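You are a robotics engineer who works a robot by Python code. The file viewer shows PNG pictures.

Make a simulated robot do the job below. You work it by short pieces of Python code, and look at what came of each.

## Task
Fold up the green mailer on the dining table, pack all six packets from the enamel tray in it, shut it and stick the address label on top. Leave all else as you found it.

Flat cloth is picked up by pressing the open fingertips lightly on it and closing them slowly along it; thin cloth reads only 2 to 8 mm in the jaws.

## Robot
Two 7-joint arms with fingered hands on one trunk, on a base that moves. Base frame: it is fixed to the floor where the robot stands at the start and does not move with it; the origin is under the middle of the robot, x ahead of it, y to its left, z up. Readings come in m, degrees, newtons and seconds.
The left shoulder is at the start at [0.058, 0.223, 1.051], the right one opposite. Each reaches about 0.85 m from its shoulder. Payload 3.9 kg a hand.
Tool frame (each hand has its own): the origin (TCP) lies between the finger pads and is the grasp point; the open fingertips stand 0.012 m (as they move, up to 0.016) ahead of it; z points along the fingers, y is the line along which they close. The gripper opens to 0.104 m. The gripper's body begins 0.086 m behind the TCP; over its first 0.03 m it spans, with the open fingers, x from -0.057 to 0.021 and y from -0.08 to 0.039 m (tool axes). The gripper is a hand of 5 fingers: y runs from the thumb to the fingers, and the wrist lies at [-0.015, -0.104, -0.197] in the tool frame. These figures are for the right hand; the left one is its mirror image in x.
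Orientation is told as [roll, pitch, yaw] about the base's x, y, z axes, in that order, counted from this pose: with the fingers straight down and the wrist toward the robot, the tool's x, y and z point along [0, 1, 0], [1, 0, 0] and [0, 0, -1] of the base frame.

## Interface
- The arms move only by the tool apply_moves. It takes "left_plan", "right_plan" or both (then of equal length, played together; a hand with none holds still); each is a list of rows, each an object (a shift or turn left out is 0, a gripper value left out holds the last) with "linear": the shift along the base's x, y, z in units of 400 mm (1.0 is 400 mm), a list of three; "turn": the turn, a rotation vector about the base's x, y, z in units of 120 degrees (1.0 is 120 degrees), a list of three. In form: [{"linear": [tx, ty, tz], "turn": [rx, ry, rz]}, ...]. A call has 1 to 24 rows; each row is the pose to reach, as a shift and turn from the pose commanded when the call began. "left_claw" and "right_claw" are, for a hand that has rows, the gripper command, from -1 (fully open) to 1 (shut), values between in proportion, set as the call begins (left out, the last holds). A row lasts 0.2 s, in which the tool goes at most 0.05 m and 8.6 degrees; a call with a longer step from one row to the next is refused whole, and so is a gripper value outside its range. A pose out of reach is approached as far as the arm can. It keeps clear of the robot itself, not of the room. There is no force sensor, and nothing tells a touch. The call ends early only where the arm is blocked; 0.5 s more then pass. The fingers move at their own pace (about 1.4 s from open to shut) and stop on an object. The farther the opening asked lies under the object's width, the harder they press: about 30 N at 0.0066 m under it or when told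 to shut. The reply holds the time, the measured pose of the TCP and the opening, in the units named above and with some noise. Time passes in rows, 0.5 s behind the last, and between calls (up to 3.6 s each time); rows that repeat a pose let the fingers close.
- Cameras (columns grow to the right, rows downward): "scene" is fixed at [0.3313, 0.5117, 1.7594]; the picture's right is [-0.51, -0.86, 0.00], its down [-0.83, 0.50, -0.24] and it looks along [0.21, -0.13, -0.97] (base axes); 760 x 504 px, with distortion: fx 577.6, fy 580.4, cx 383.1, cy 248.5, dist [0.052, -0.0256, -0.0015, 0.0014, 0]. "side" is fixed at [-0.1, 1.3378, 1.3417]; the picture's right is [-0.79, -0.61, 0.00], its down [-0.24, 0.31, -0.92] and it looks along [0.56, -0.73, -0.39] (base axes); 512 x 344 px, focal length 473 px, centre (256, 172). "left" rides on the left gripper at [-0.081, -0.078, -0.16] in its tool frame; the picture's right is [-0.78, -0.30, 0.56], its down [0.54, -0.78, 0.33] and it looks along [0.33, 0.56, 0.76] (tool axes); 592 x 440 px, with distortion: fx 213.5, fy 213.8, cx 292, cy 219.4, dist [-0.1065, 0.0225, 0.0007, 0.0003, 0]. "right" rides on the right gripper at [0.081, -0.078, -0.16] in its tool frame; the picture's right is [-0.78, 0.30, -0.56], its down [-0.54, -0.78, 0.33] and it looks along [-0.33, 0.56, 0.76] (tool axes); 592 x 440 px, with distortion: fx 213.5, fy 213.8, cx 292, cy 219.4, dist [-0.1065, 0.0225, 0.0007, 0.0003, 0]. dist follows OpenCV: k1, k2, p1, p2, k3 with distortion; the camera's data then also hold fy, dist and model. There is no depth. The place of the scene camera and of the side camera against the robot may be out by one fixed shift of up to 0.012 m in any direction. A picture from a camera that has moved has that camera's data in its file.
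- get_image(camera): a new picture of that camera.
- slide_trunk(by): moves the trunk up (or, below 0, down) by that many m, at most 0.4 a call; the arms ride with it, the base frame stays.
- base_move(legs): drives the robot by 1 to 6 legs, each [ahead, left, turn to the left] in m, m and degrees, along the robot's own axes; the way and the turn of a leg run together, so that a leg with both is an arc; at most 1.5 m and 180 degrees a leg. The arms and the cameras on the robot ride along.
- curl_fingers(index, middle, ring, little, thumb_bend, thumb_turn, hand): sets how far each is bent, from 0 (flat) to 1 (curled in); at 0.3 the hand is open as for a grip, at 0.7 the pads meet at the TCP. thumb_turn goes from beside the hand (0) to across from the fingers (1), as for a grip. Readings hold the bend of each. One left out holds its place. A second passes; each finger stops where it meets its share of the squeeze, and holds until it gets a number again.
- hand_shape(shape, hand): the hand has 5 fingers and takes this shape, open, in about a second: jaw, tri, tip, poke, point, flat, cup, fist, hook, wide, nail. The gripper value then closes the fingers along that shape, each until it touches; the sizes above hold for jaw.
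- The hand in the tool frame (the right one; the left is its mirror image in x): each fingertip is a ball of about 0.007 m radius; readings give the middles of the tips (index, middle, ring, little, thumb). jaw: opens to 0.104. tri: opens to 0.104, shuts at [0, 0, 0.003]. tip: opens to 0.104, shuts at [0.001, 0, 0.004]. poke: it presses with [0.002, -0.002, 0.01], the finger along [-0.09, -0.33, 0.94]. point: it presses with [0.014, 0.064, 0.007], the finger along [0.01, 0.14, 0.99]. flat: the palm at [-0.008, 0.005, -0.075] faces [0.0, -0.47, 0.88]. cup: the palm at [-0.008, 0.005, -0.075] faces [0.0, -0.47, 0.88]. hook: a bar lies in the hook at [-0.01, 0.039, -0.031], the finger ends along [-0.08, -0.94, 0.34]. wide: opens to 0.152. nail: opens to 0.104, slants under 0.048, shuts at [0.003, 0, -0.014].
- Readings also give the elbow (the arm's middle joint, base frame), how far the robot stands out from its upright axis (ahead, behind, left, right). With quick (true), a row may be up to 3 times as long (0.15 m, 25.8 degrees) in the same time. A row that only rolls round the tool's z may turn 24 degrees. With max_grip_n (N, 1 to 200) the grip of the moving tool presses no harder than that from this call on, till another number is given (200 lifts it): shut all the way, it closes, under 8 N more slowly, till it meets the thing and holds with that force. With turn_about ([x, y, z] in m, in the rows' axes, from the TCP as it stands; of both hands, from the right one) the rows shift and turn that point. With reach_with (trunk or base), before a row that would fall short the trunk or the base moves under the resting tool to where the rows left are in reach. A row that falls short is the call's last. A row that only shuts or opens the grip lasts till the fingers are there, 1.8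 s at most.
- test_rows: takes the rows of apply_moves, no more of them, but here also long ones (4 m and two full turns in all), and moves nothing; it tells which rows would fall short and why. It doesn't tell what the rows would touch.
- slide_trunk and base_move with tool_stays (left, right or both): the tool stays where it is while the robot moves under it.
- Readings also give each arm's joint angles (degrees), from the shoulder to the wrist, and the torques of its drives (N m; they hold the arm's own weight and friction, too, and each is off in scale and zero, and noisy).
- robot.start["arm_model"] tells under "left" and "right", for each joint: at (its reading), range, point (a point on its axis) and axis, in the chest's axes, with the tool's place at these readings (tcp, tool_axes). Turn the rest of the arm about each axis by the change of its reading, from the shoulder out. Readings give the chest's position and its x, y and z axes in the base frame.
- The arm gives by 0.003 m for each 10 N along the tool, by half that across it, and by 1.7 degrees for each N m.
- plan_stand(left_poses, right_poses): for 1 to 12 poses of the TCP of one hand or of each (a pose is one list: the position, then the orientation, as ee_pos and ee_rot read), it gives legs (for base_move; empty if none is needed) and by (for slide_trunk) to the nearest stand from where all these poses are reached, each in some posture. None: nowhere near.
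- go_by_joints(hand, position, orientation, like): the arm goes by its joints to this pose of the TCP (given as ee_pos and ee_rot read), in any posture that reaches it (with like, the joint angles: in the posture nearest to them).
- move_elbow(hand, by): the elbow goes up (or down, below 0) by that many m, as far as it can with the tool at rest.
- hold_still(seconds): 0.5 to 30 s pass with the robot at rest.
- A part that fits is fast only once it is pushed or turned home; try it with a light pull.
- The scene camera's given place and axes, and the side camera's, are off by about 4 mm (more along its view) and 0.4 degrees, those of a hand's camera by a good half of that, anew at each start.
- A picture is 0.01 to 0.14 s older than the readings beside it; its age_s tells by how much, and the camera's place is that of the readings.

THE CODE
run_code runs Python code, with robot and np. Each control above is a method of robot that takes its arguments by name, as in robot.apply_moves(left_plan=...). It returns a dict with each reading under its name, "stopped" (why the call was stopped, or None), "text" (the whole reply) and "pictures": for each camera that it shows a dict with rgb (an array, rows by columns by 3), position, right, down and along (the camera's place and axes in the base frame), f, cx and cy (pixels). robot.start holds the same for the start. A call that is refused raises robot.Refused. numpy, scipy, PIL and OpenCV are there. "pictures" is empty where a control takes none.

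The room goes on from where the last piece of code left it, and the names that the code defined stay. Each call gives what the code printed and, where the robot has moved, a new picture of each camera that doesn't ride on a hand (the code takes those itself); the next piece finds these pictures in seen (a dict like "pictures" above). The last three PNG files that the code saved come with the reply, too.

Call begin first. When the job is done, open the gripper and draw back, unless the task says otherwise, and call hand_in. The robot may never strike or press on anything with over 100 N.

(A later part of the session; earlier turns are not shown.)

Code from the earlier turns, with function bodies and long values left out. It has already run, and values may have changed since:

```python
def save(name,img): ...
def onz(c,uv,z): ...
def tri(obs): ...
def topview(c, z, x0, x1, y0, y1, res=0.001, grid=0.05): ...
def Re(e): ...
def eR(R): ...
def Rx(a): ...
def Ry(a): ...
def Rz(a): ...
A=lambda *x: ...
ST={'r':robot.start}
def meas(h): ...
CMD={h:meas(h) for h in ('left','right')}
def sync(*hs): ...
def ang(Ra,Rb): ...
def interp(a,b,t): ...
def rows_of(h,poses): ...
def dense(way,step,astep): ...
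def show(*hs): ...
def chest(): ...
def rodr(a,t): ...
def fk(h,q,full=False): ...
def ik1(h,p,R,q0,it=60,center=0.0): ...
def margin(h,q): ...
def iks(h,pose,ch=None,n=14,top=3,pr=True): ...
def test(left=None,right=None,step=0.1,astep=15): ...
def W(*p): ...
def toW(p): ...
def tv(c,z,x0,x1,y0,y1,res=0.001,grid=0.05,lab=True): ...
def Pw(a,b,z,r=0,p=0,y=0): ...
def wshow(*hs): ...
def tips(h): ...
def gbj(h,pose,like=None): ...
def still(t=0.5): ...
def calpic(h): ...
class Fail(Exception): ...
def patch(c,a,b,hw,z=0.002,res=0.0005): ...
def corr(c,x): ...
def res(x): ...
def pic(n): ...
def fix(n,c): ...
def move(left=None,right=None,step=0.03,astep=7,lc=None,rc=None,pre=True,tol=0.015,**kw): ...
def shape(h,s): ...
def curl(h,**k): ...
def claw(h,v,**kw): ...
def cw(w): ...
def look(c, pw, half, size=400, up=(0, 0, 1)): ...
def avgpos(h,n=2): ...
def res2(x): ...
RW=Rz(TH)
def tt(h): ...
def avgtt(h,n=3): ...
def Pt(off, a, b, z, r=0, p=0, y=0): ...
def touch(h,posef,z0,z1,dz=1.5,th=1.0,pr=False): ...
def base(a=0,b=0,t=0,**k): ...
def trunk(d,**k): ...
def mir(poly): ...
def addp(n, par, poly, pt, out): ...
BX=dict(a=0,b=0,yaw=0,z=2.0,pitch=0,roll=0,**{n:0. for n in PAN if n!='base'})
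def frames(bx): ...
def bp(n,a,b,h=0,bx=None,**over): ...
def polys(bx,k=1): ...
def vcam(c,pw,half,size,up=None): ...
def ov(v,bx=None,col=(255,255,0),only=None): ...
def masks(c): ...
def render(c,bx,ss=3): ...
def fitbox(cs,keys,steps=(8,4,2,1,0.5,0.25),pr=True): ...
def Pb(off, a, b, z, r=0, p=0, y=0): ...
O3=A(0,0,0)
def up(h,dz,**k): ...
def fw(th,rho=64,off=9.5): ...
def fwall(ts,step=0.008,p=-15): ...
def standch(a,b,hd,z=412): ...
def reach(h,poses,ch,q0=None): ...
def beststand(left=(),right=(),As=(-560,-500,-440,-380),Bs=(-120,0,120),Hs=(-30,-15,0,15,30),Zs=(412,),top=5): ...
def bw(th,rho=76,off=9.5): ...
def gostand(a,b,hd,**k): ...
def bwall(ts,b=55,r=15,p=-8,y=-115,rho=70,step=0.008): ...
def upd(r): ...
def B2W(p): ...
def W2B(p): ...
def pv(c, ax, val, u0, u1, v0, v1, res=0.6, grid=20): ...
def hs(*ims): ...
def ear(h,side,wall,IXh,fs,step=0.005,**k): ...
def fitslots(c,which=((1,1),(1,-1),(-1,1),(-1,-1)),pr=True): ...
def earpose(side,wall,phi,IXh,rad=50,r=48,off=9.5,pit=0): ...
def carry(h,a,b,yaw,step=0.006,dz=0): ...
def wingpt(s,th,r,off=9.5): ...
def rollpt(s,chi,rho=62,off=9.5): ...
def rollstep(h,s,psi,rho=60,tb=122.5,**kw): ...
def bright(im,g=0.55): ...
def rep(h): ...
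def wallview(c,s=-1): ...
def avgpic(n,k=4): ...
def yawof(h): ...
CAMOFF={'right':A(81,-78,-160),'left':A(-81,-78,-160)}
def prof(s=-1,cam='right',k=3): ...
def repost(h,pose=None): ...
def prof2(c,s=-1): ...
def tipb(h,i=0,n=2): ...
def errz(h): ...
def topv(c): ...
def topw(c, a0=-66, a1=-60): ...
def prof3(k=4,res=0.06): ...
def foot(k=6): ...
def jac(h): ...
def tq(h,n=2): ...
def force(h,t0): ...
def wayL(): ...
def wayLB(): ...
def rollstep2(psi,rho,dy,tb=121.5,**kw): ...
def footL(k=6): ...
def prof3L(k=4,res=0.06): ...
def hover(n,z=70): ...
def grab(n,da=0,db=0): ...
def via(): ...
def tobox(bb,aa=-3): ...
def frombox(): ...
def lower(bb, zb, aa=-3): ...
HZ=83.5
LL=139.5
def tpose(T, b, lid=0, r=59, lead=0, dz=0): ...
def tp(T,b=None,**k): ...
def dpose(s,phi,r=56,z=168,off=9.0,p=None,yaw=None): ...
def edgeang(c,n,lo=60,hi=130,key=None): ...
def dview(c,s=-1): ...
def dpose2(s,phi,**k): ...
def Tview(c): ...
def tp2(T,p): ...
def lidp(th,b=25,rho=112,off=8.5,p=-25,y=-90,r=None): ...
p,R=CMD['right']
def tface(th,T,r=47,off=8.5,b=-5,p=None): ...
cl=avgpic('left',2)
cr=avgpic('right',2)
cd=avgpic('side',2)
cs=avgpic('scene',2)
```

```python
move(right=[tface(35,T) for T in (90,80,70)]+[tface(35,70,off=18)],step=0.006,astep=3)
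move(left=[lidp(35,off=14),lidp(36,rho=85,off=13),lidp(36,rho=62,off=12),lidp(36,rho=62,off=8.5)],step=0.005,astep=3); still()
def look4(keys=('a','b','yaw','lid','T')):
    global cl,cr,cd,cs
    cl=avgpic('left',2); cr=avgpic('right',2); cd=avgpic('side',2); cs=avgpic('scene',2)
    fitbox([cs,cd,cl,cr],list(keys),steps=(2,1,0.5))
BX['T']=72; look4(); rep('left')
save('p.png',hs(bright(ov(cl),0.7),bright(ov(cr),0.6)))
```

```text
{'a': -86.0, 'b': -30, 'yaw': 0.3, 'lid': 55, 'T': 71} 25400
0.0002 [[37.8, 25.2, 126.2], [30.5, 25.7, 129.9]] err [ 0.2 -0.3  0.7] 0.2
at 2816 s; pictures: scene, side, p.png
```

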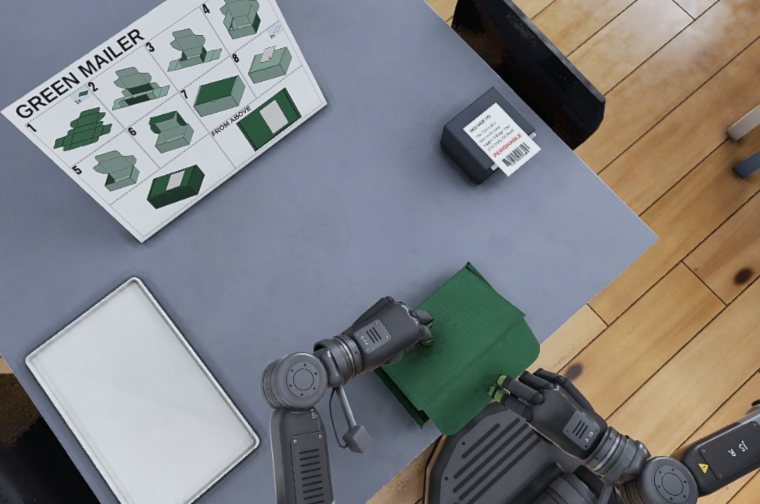

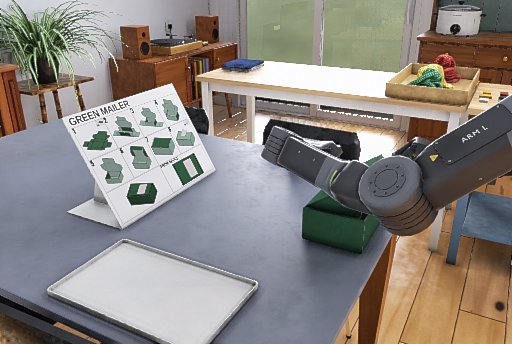

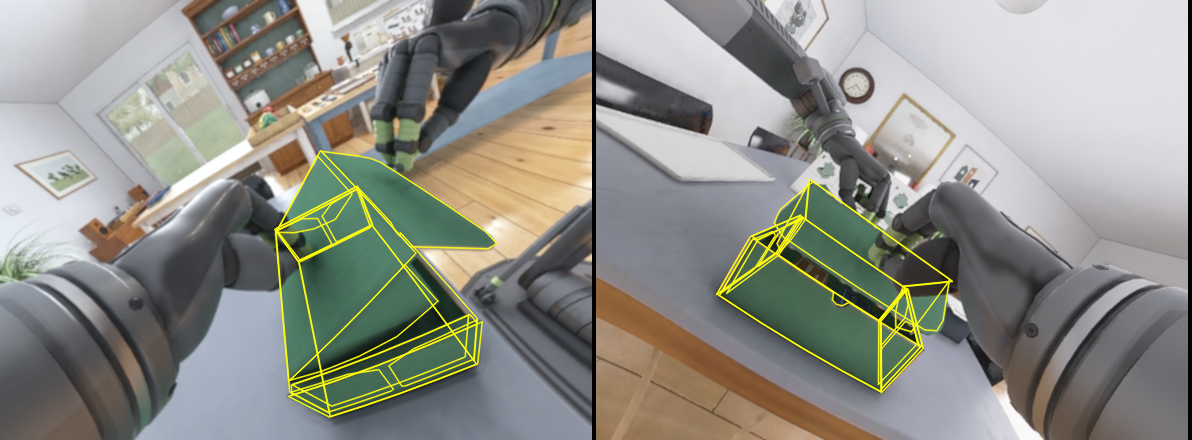

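```python
move(right=[tface(35,71,r=63,off=17),tface(35,71,r=63)]+[tface(35,T,r=63) for T in (78,86,94,102,109)],step=0.005,astep=3); still()
BX['T']=107; look4(); rep('right'); rep('left')
def tipview(): return hs(bright(ov(vcam(cl,B2W(A(-60,90,100)),60,480),only=['T','F']),0.6),bright(vcam(cl,B2W(A(-60,90,100)),60,480)['rgb'],0.6),bright(vcam(cr,B2W(A(-65,70,95)),60,480)['rgb'],0.5))
print(np.round(W2B(toW(cl['position'])*1000)),bp('T',366,0)-A(BX['a'],BX['b'],0))
save('p.png',tipview())
```

```text
{'a': -83.0, 'b': -29.5, 'yaw': 0.3, 'lid': 57.5, 'T': 109.0} 25335
0.0001 [[-72.7, -15.4, 105.5], [-76.3, -6.7, 106.1]] err [-1.1 -0.3  0.3] 0.2
0.0002 [[34.4, 24.6, 125.9], [27.1, 25.1, 129.6]] err [-0.2 -0.4  0.4] 0.2
[-18. 171. 252.] [-63.9272  -0.3347  86.4979]
at 2820 s; pictures: scene, side, p.png
```

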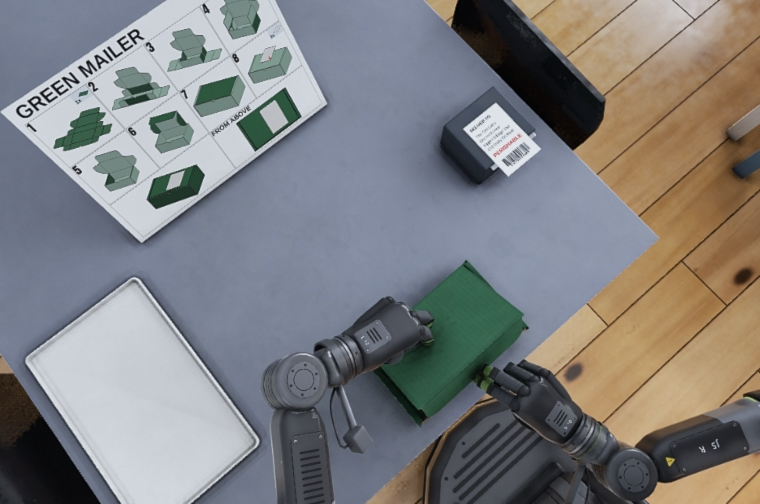

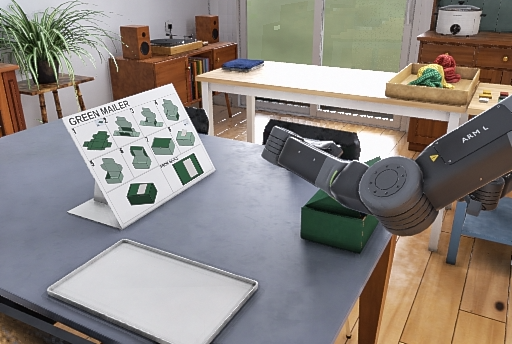

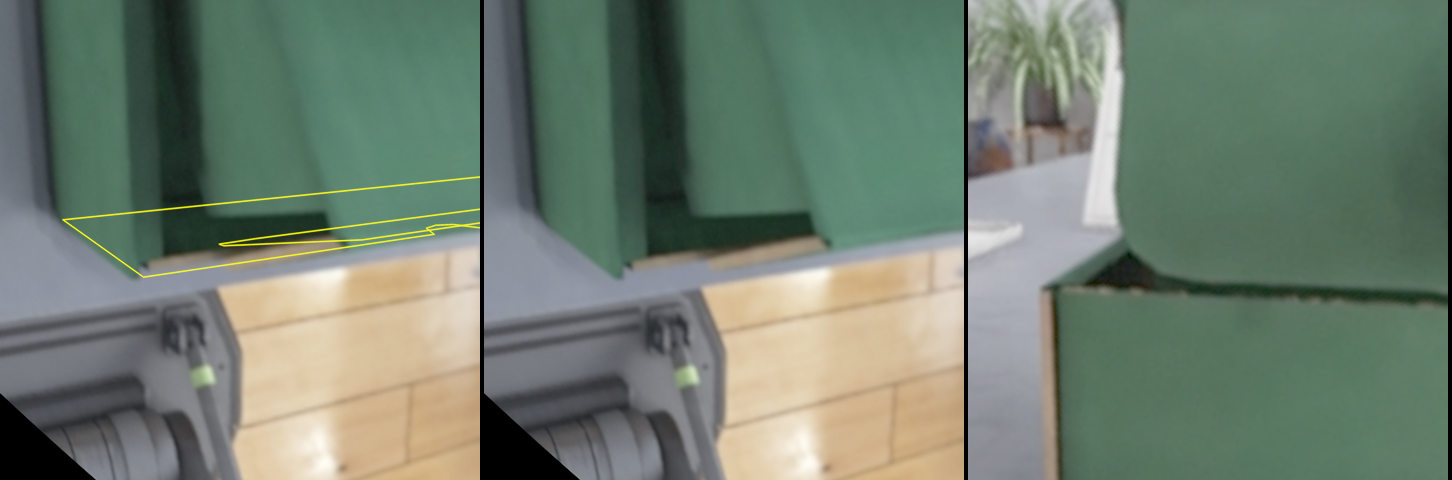

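```python
BX['T']=103
move(left=[lidp(33,rho=58,off=12.5),lidp(33,rho=22,off=12.5)],step=0.008,astep=3); t0=tq('left',1)
move(left=[lidp(33,rho=22,off=3.5)],step=0.003,pre=False); print(force('left',t0),errz('left'))
p,R=CMD['right']; ax=RW@Rz(BX['yaw'])
move(right=(p+ax@A(0.009,0,0.001),R),step=0.003); still()
BX['T']=110; look4(('a','b','yaw','lid')); rep('right'); rep('left')
save('p.png',tipview())
```

```text
[-4.2 -0.9 -7.5] [3.3 0.3 5. ]
{'a': -79.0, 'b': -28.0, 'yaw': 1.7, 'lid': 62.0} 24792
0.0001 [[-72.7, -16.4, 107.9], [-76.3, -7.4, 108.5]] err [-5.9 -1.3  1.7] 0.1
0.0002 [[66.7, 21.8, 103.3], [57.6, 22.6, 107.3]] err [1.7 0.4 6.4] 0.3
at 2827 s; pictures: scene, side, p.png
```

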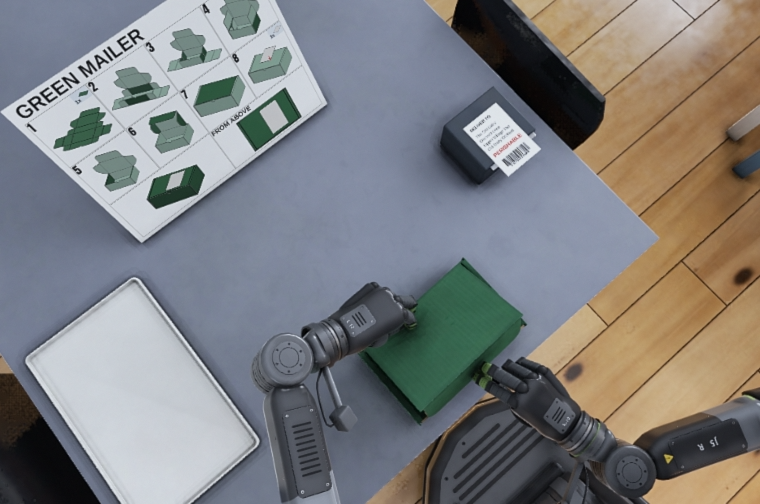

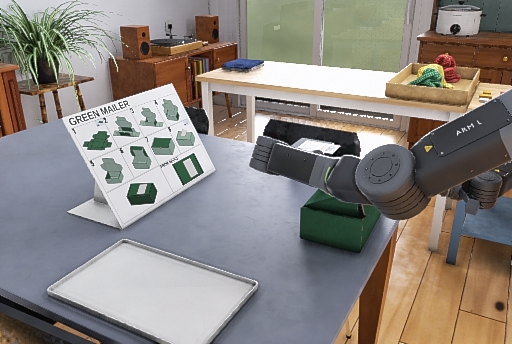

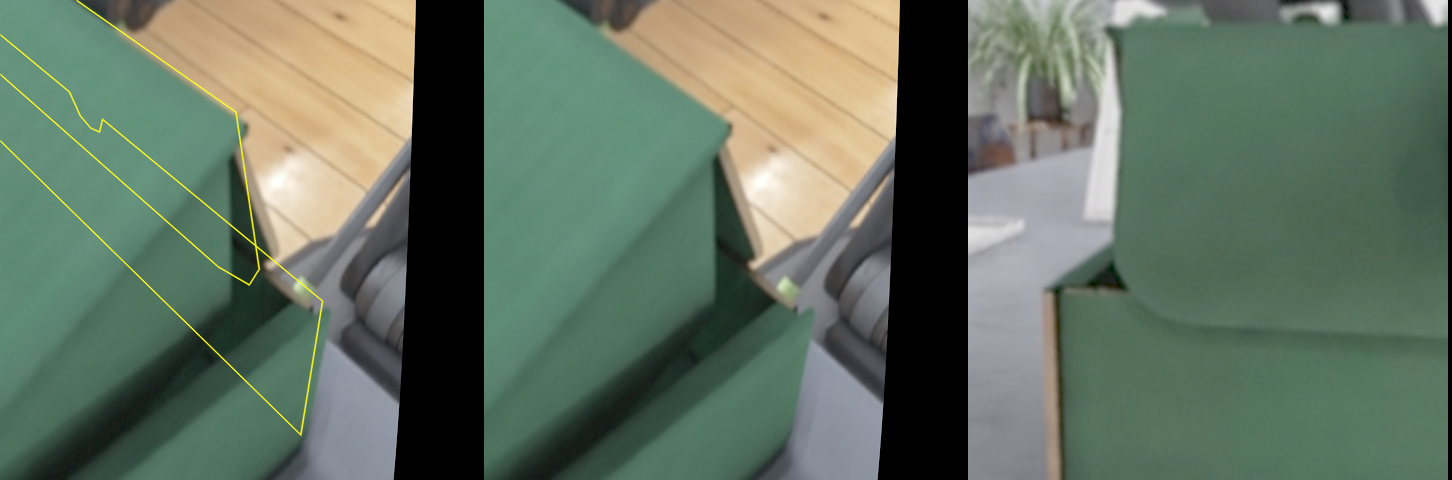

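```python
BX['T']=99
p,R=CMD['right']; ax=RW@Rz(BX['yaw'])
move(right=[(p+ax@A(-0.012,0,0.001),R),(p+ax@A(-0.03,0,0.012),R),(p+ax@A(-0.045,0,0.03),R)],step=0.006)
p,R=CMD['left']; n=ax@A(np.sin(np.radians(33)),0,np.cos(np.radians(33)))
move(left=(p+n*0.007,R),step=0.003); still(1)
BX.update(lid=55,T=75); look4(); print(errz('left'))
save('p.png',hs(bright(ov(cl),0.7),bright(ov(cr),0.6),ov(vcam(cd,B2W(A(0,0,100)),150,440))))
```

```text
{'a': -78.5, 'b': -28.5, 'yaw': 1.8, 'lid': 59, 'T': 77.0} 25091
[-0.6  0.2  0.7]
at 2832 s; pictures: scene, side, p.png
```

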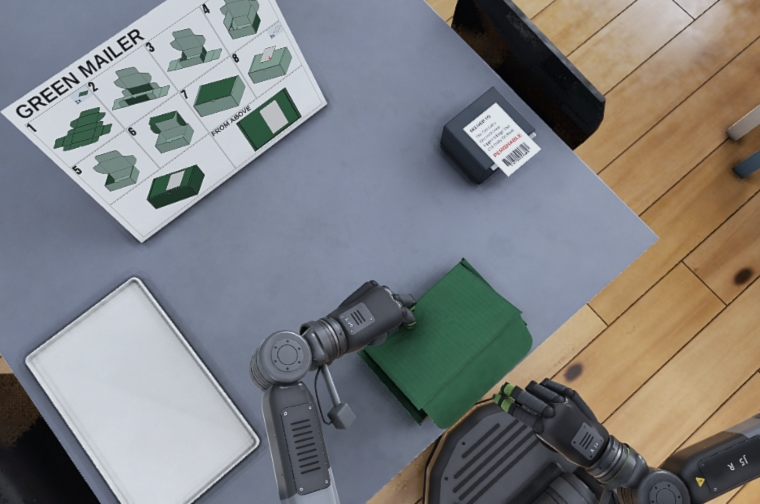

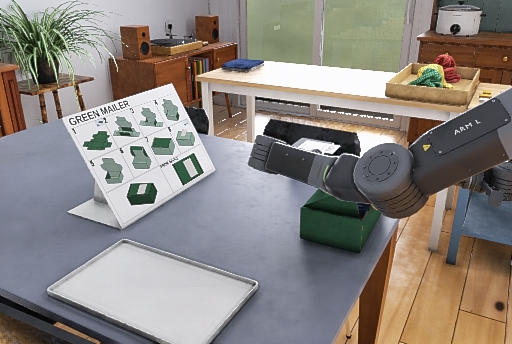

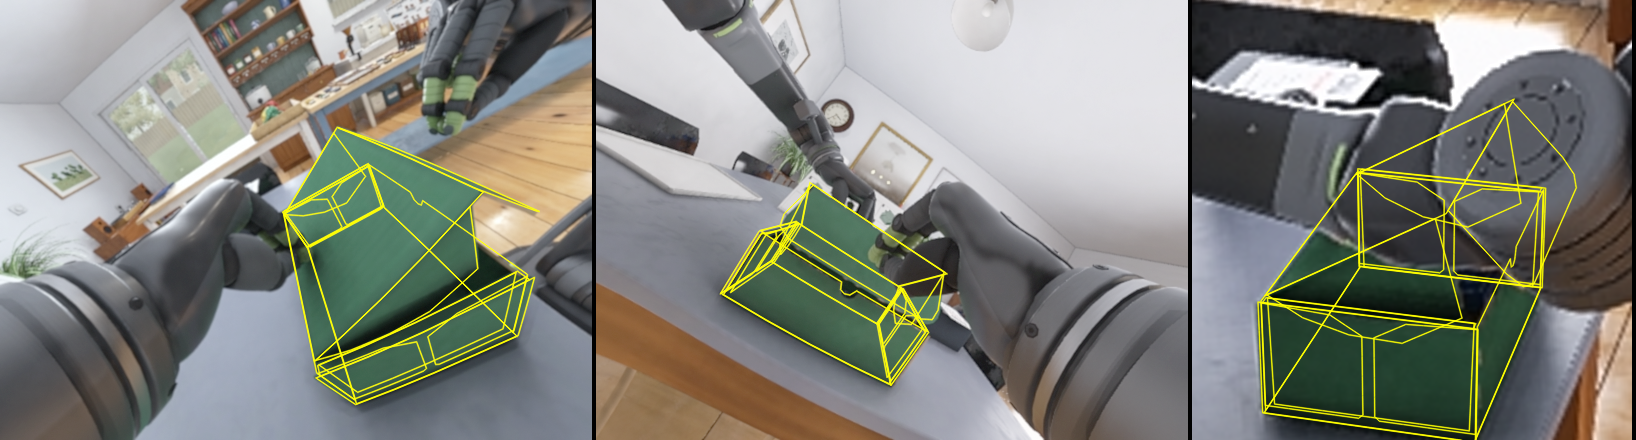

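```python
for k in range(4):
    p,R=CMD['left']; move(left=(p+n*0.002,R),step=0.002,pre=False); still(1); look4(('lid','T')); print(errz('left'))
    if BX['lid']<=52: break
th=90-BX['lid']; T=BX['T']
move(right=[tface(th,T,r=62,off=20),tface(th,T,r=62,off=8)]+[tface(th,x,r=62,off=6.5) for x in np.linspace(T+6,108,5)],step=0.005,astep=3); still()
BX['T']=106; look4(); rep('right'); rep('left')
def tipview(): return hs(bright(ov(vcam(cl,B2W(A(-55,90,110)),60,480),only=['T','F']),0.6),bright(vcam(cl,B2W(A(-55,90,110)),60,480)['rgb'],0.6),bright(vcam(cr,B2W(A(-65,70,95)),60,480)['rgb'],0.5))
save('p.png',tipview())
```

```text
{'lid': 57, 'T': 78.0} 25672
[-0.8  0.1 -0.7]
{'lid': 53, 'T': 78.0} 25283
[ 0.9  0.3 -0. ]
{'lid': 51, 'T': 78.5} 25267
[ 0.6 -0.1  0.6]
{'a': -73.5, 'b': -28.0, 'yaw': 2.2, 'lid': 54, 'T': 118.5} 24982
0.0001 [[-71.3, -14.5, 116.5], [-75.0, -5.6, 117.2]] err [-0.9  0.1  0.9] 0.2
0.0002 [[67.9, 19.5, 109.2], [58.3, 21.7, 112.5]] err [ 0.5 -0.1  0.7] 0.2
at 2841 s; pictures: scene, side, p.png
```

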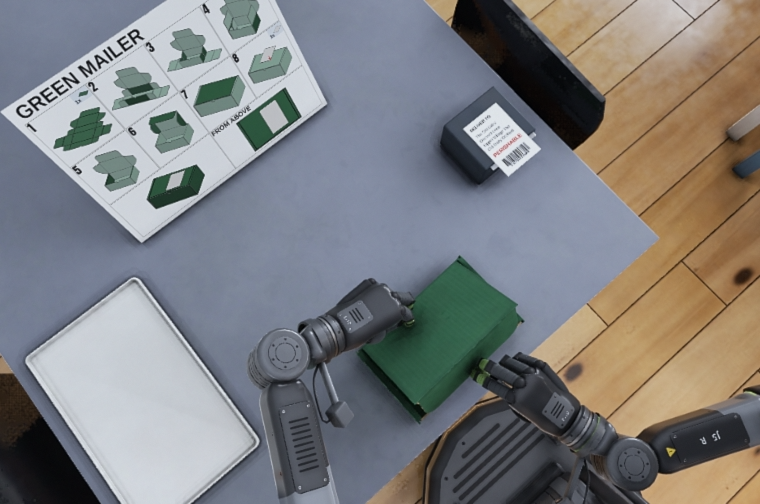

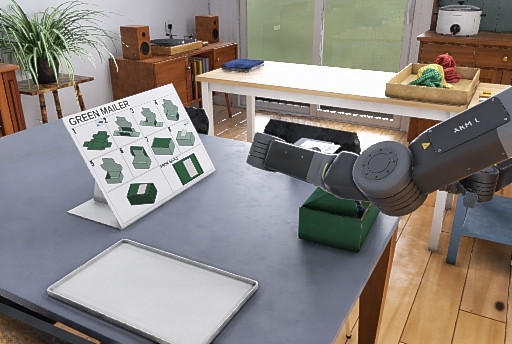

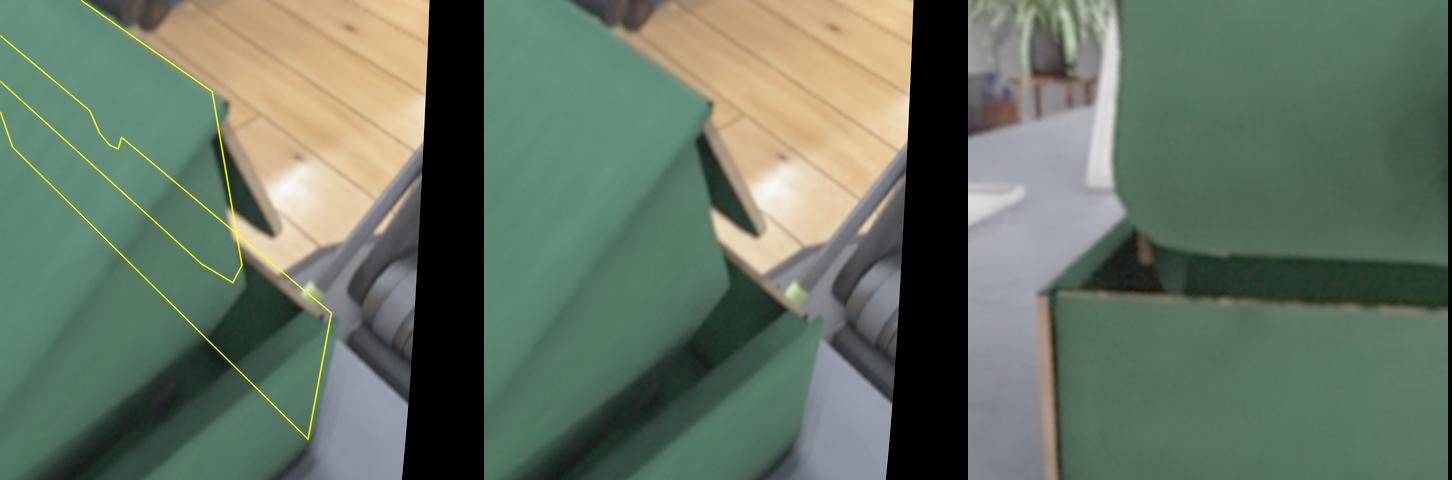

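```python
def Tfromfinger():
    f=np.mean([tipb('right',i,1) for i in (0,4)],0); l=np.radians(BX['lid']); c=A(71-LL*np.sin(l),HZ+LL*np.cos(l)); v=A(f[0],f[2])-c
    ps=np.degrees(np.arctan2(-v[0],v[1]))%360+np.degrees(np.arcsin(8.0/np.linalg.norm(v)))
    BX['T']=ps-BX['lid']; t=c+74*A(-np.sin(np.radians(ps)),np.cos(np.radians(ps))); return np.round(t,1),round(BX['T'],1)
print(Tfromfinger())
for k in range(5):
    p,R=CMD['right']; ax=RW@Rz(BX['yaw'])
    move(right=(p+ax@A(0.004,0,-0.0015),R),step=0.003,pre=False); still()
    look4(('a','b','yaw','lid')); t,T=Tfromfinger(); print(t,T,errz('left'),errz('right'))
    if t[0]>-64.5 or t[1]<87: break
save('p.png',tipview())
```

```text
(array([-74. ,  98.8]), np.float64(100.3))
{'a': -73.5, 'b': -28.5, 'yaw': 2.4, 'lid': 53.5} 25370
[-67.5  97.3] 105.7 [0.5 0.5 0. ] [-0.1  0.1  0.4]
{'a': -72.5, 'b': -28.5, 'yaw': 2.7, 'lid': 54.5} 25127
[-65.1  94. ] 107.7 [0.5 0.5 0. ] [-1.4 -0.4 -0.7]
{'a': -72.0, 'b': -27.5, 'yaw': 2.4, 'lid': 54.5} 25199
[-61.5  93. ] 110.7 [0.7 0.6 0.5] [-2.1  0.7  0.3]
at 2849 s; pictures: scene, side, p.png
```

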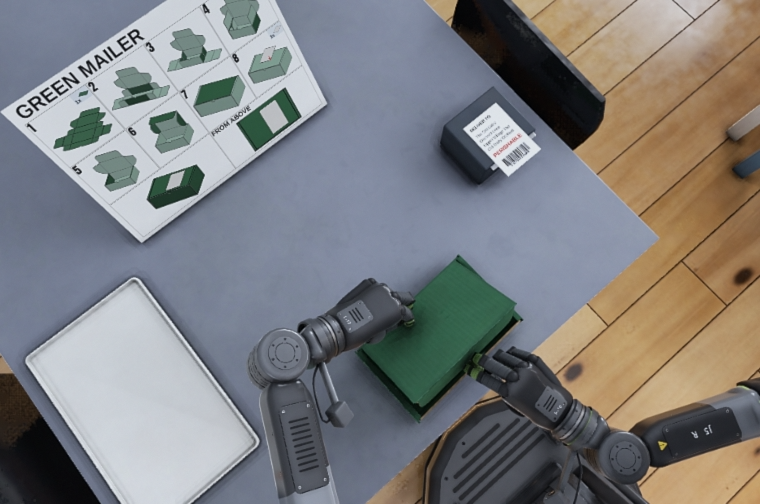

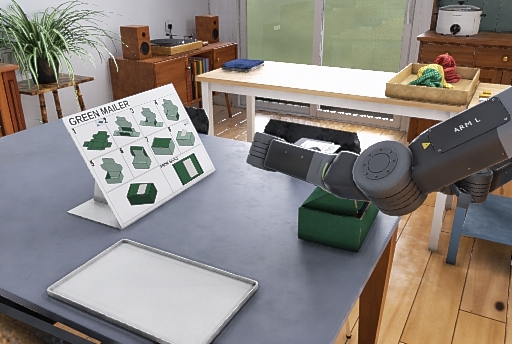

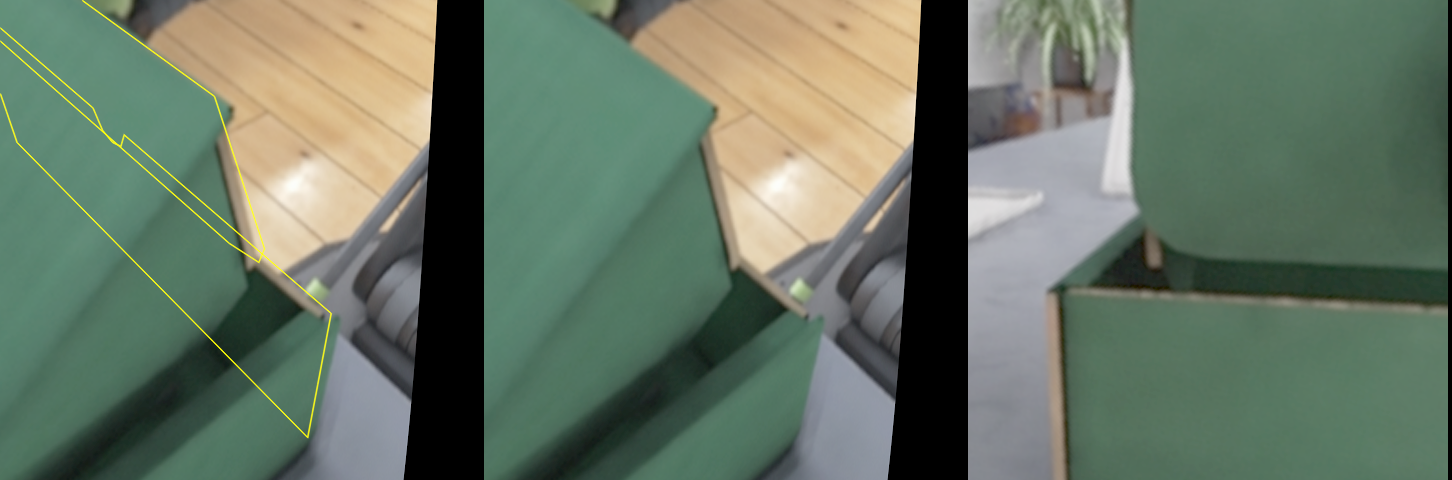

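```python
p,R=CMD['right']; pl,Rl=CMD['left']; ax=RW@Rz(BX['yaw']); print(W2B(toW(p)*1000))
move(left=[(pl-n*0.004,Rl),(pl-n*0.0085,Rl)],right=[(p+ax@A(-0.001,0,-0.005),R),(p+ax@A(-0.003,0,-0.010),R)],step=0.002,pre=False); still()
look4(('a','b','yaw','lid')); print(errz('left'),errz('right')); i0=tipview()
save('p.png',i0)
```

```text
[-63.6486  -5.7066 112.4497]
{'a': -70.5, 'b': -28.5, 'yaw': 2.8, 'lid': 61.0} 24667
[1.7 0.1 5.5] [-1.1 -0.3 -0.9]
at 2851 s; pictures: scene, side, p.png
```

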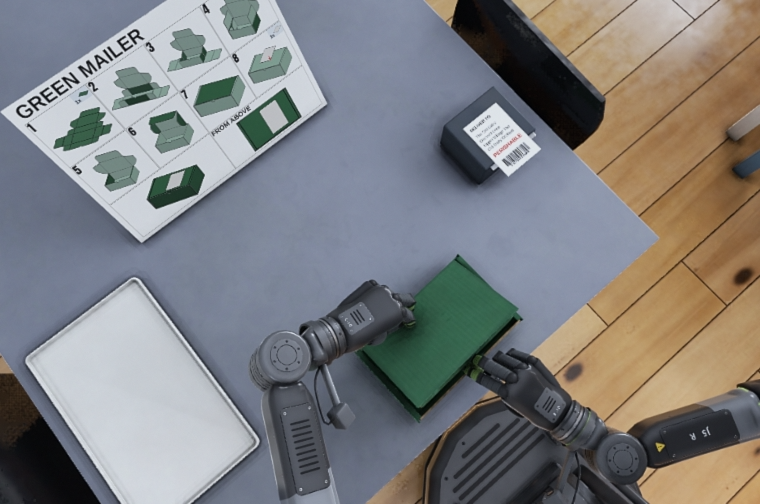

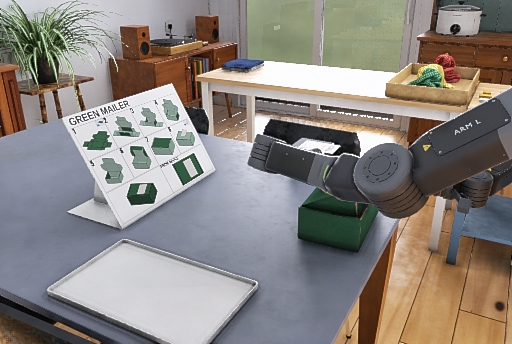

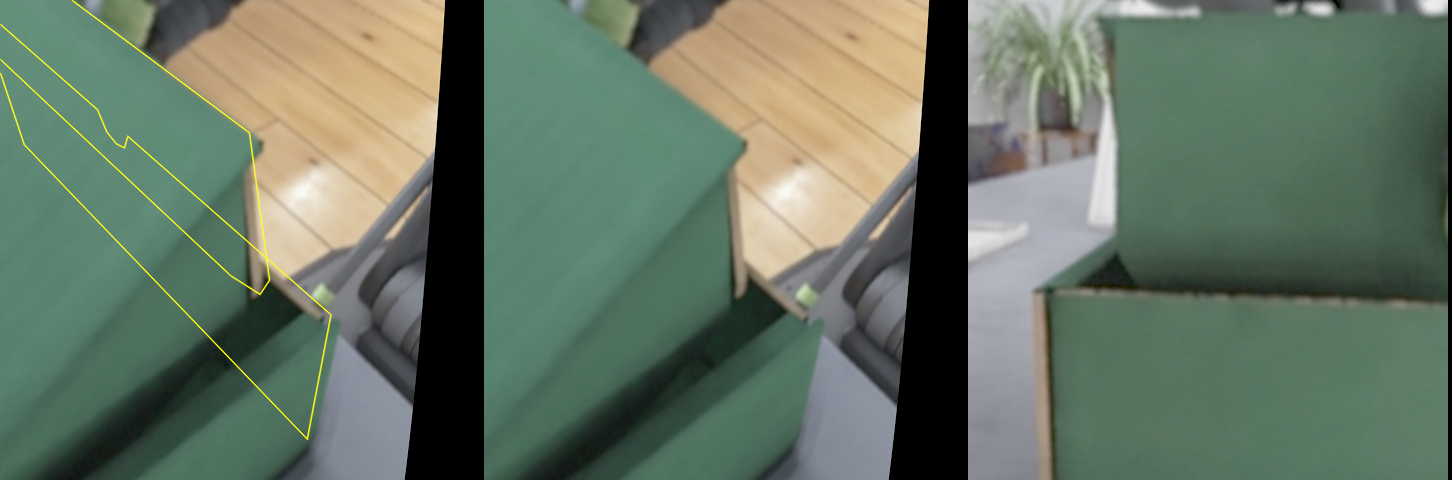

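```python
def lidr(th,rho=120,off=8.5,b=-10,p=-25,y=25):
    t=np.radians(th); return Pb(A(0,1,3.5),71-rho*np.cos(t)+off*np.sin(t),b,HZ+rho*np.sin(t)+off*np.cos(t),p=p,y=y)
p,R=CMD['right']
move(right=[(p+ax@A(-0.018,0,0),R)],step=0.005)
move(right=[(p+ax@A(-0.025,0,0.04),R),Pb(A(0,1,3.5),-65,-8,178,p=-40,y=20),lidr(29,off=22,p=-30),lidr(29,off=10)],step=0.015)
pl,Rl=CMD['left']
move(right=[lidr(26),lidr(22)],left=[(pl+n*0.008,Rl),(pl+n*0.02+A(0,0,0.005),Rl)],step=0.004)
move(left=[Pb(O3,20,150,190,p=-35,y=-75)],step=0.02)
t0=tq('right',1)
for th in (16,10,5,2):
    move(right=lidr(th),step=0.004,pre=False); print(th,force('right',t0),errz('right'))
BX.update(lid=88,T=92); look4(('a','b','yaw','lid'))
save('p.png',hs(bright(cl['rgb'],0.7),bright(cr['rgb'],0.6),bright(vcam(cd,B2W(A(0,0,60)),150,440)['rgb'],0.8)))
```

```text
16 [-1.9 -1.6  1.3] [ 0.3  1.2 -0.6]
10 [-3.4 -2.4 -0.4] [ 0.3  0.4 -0.3]
5 [-1.9 -1.3 -0.5] [-0.9  1.5  0. ]
2 [-3.2 -2.2  0.8] [-1.9  0.7 -0.6]
{'a': -72.5, 'b': -27.5, 'yaw': 3.6, 'lid': 88} 25073
at 2869 s; pictures: scene, side, p.png
```

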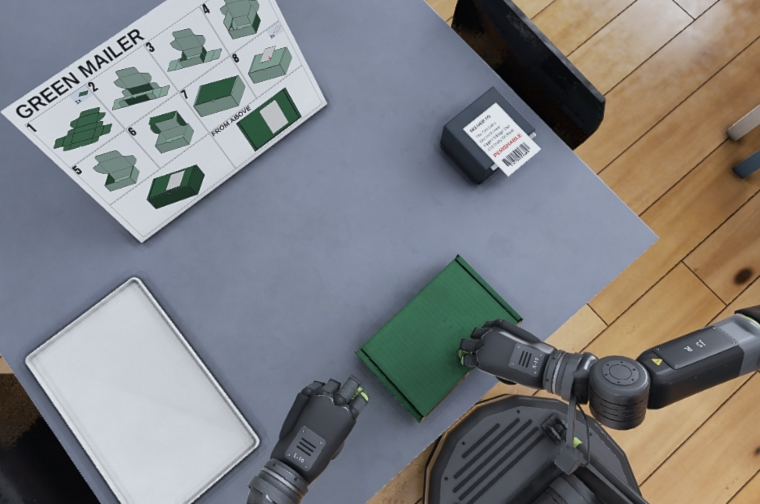

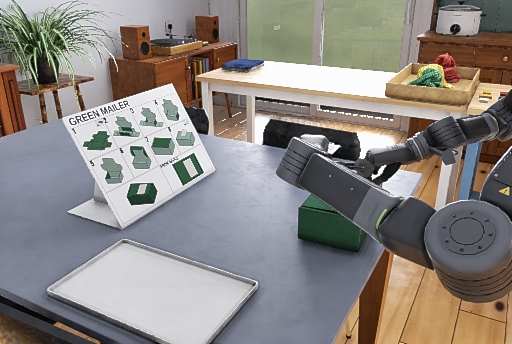

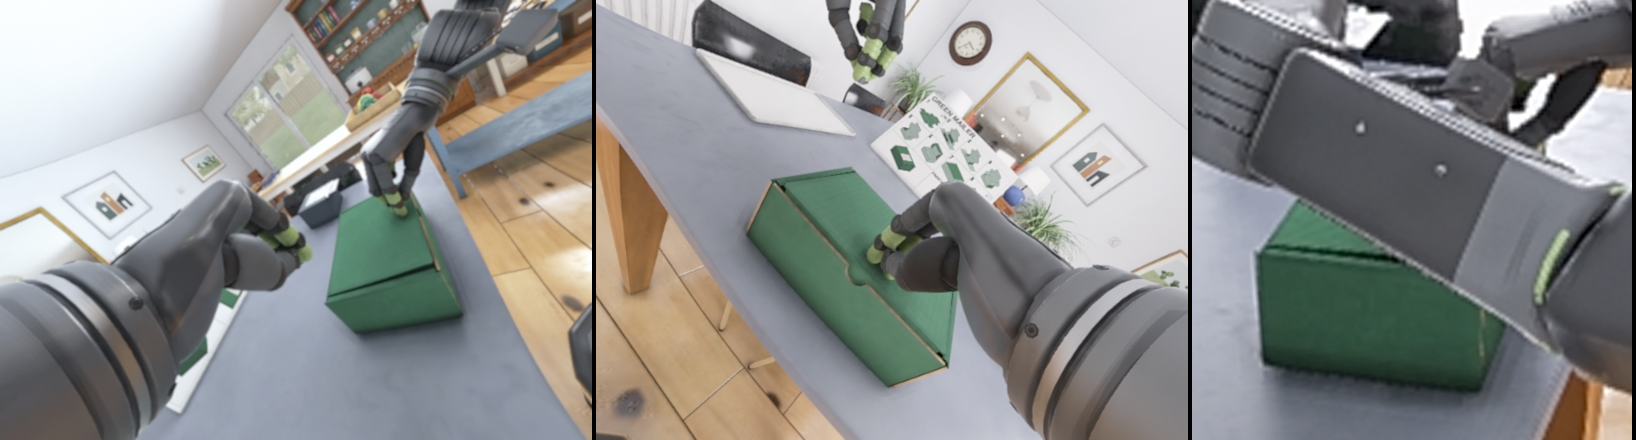

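```python
move(left=[Pb(O3,-20,230,170,p=-25,y=-50),Pb(O3,0,250,130,p=-35,y=-5),Pb(CAMOFF['left'],-185,115,110,p=-50,y=8),Pb(CAMOFF['left'],-140,105,89,p=-55,y=8)],step=0.02); still(); wshow('left')
def lidprof(k=3): return bright(pv(avgpic('left',k),'a',-70,70,122,72,105,res=0.1,grid=5),0.6)
ims=[lidprof()]; t0=tq('right',2)
for th in (0,-1.5,-3,-4.5,-6):
    move(right=lidr(th),step=0.003,pre=False); F=force('right',t0); print(th,F,errz('right')); ims.append(lidprof())
    if F[2]<-6: break
ims+=[ims[-1]]*6
save('p.png',np.vstack([hs(*ims[:3]),hs(*ims[3:6])]))
```

```text
left [-63.4 183.8  62.3] [ -0.3 -55.   11.6] err [-0.5  0.6  1.2] 0.3 w 0.0002 q [-13  12 -21  99 -98 -35 106] el [-559  264  152]
0 [ 0.4  0.5 -1.3] [-0.4 -0.6 -0.6]
-1.5 [ 0.2 -0.6  0.8] [ 0.9  0.9 -0.6]
-3 [ 0.7  1.  -2.8] [-0.6 -0.4  1.3]
-4.5 [-0.4  0.  -6. ] [-1.6  1.   3.2]
-6 [ -0.2   1.4 -12.7] [ 2.2 -0.2  6.8]
at 2889 s; pictures: scene, side, p.png
```

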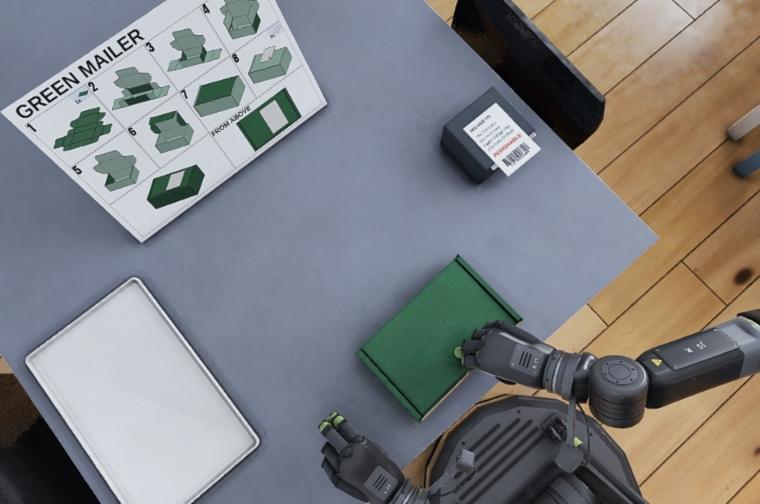

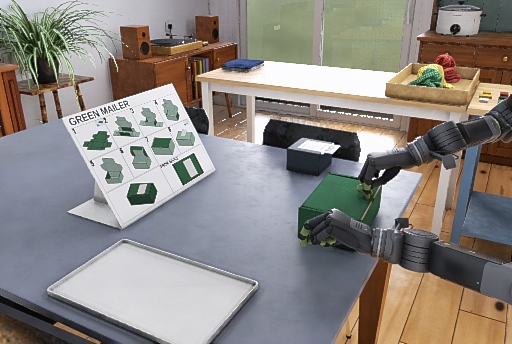

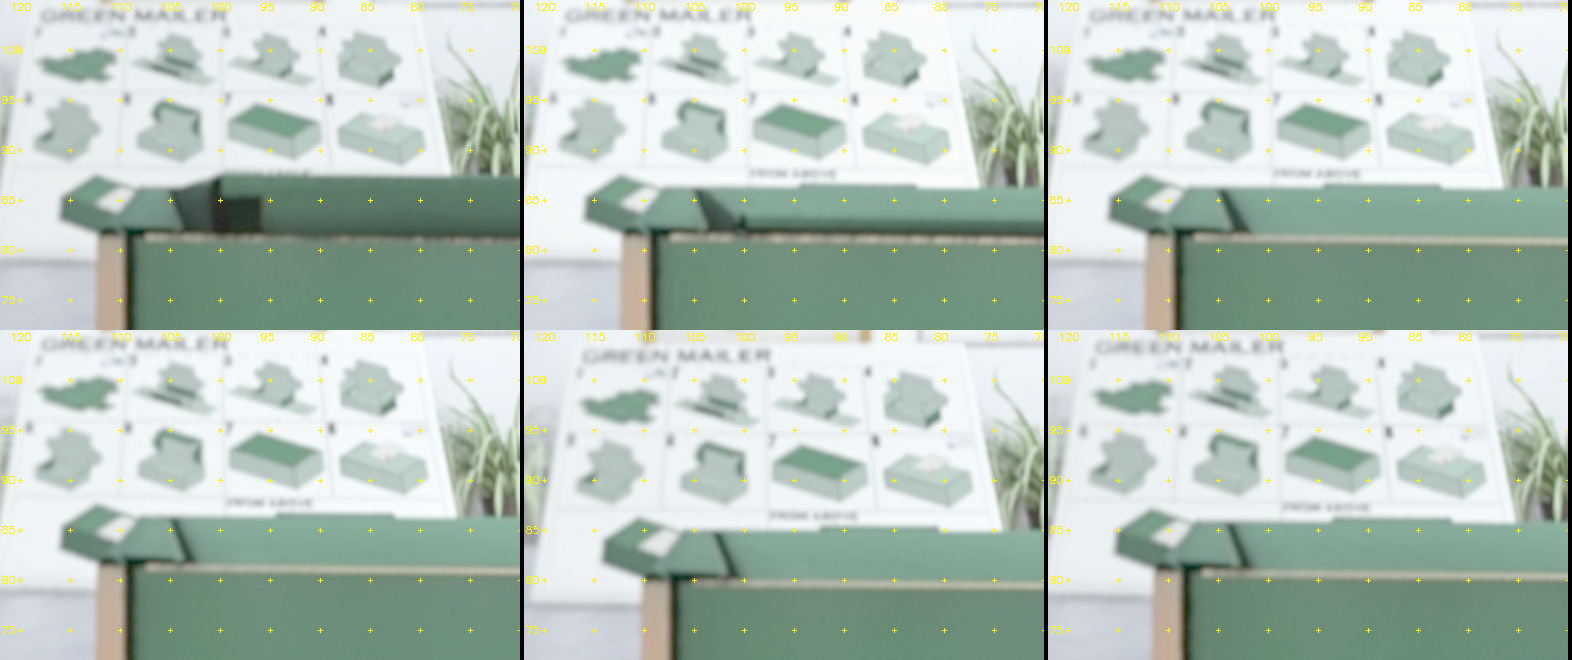

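```python
move(right=lidr(-3.5),step=0.003,pre=False); still(30); still(30)
move(right=[lidr(0),lidr(4),lidr(10),lidr(14,off=20)],step=0.003,pre=False); still(1)
ims=[lidprof()]; still(30); ims.append(lidprof()); still(30); still(30); ims.append(lidprof())
save('p.png',hs(*ims))
```

```text
at 3045 s; pictures: scene, side, p.png
```

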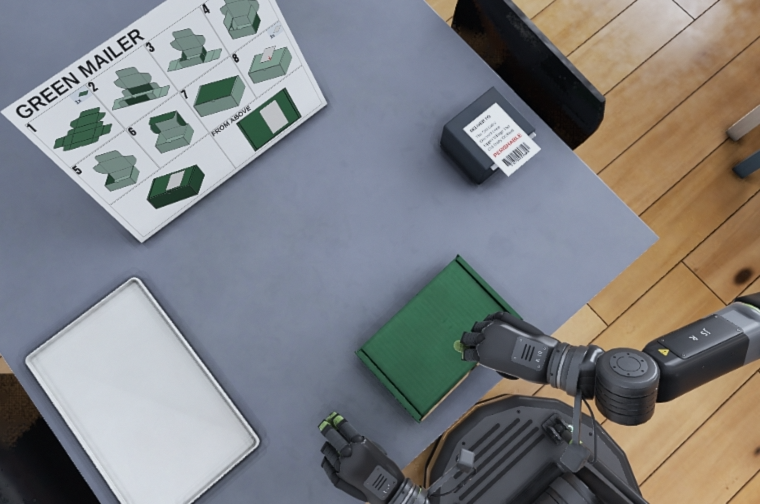

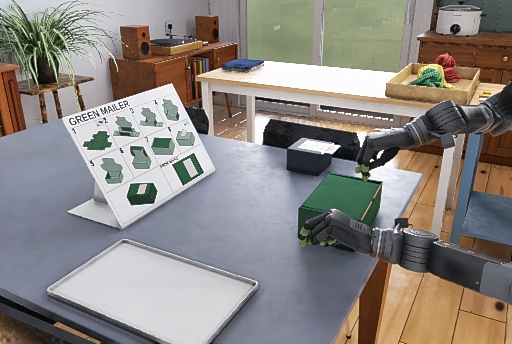

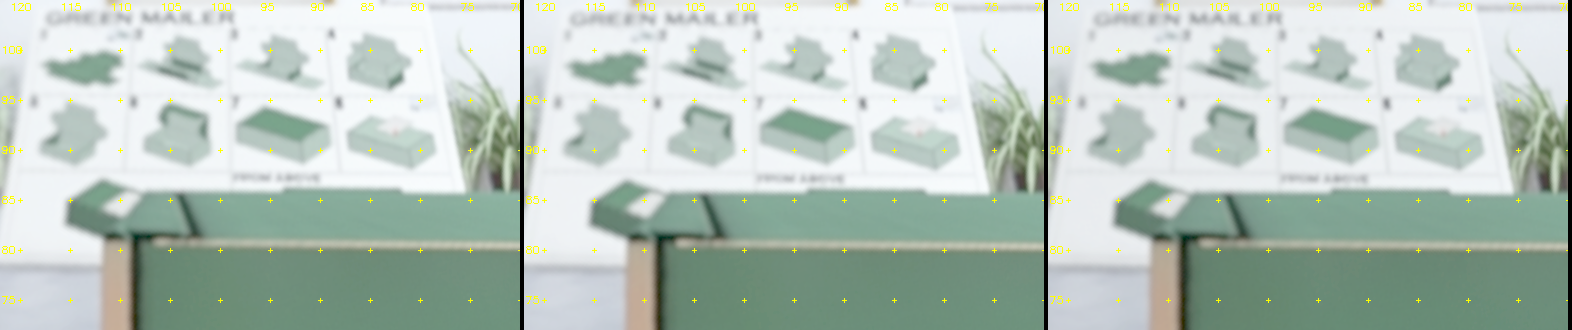

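```python
BX.update(lid=91.5,T=88)
move(left=[Pb(CAMOFF['left'],-160,150,150,p=-50,y=8),Pw(-20,270,170,p=-30,y=-30)],step=0.02)
move(right=[Pw(-90,-120,190,p=-25,y=45),Pw(-20,-300,200,p=-25,y=40),Pw(20,-400,190,p=-30,y=15)],step=0.025); still(); wshow()
shape('right','fist')
c1=avgpic('right',5)
move(right=[Pw(-10,-400,150,p=-55,y=10)],step=0.02); still(); c2=avgpic('right',5)
print([np.round(toW(c['position'])*1000) for c in (c1,c2)])
save('p.png',hs(c1['rgb'],c2['rgb']))
save('q.png',hs(bright(look(c1,A(110,-345,70),100,650),0.8),bright(look(c2,A(90,-345,70),90,650),0.8)))
```

```text
left [-19.6 270.7 170.7] [ -0.1 -30.  -29.9] err [0.4 0.7 0.7] 0.1 w 0.0002 q [ 50  76 -76 106  23  -4  51] el [-422  512  404]
right [  20.7 -399.9  189.6] [ -0.2 -29.8  15.2] err [ 0.7  0.1 -0.4] 0.3 w 0.0001 q [ 38  75 -55 100  37 -11  40] el [-438 -556  390]
[array([-145., -360.,  290.]), array([-198., -350.,  179.])]
at 3059 s; pictures: scene, side, p.png, q.png
```

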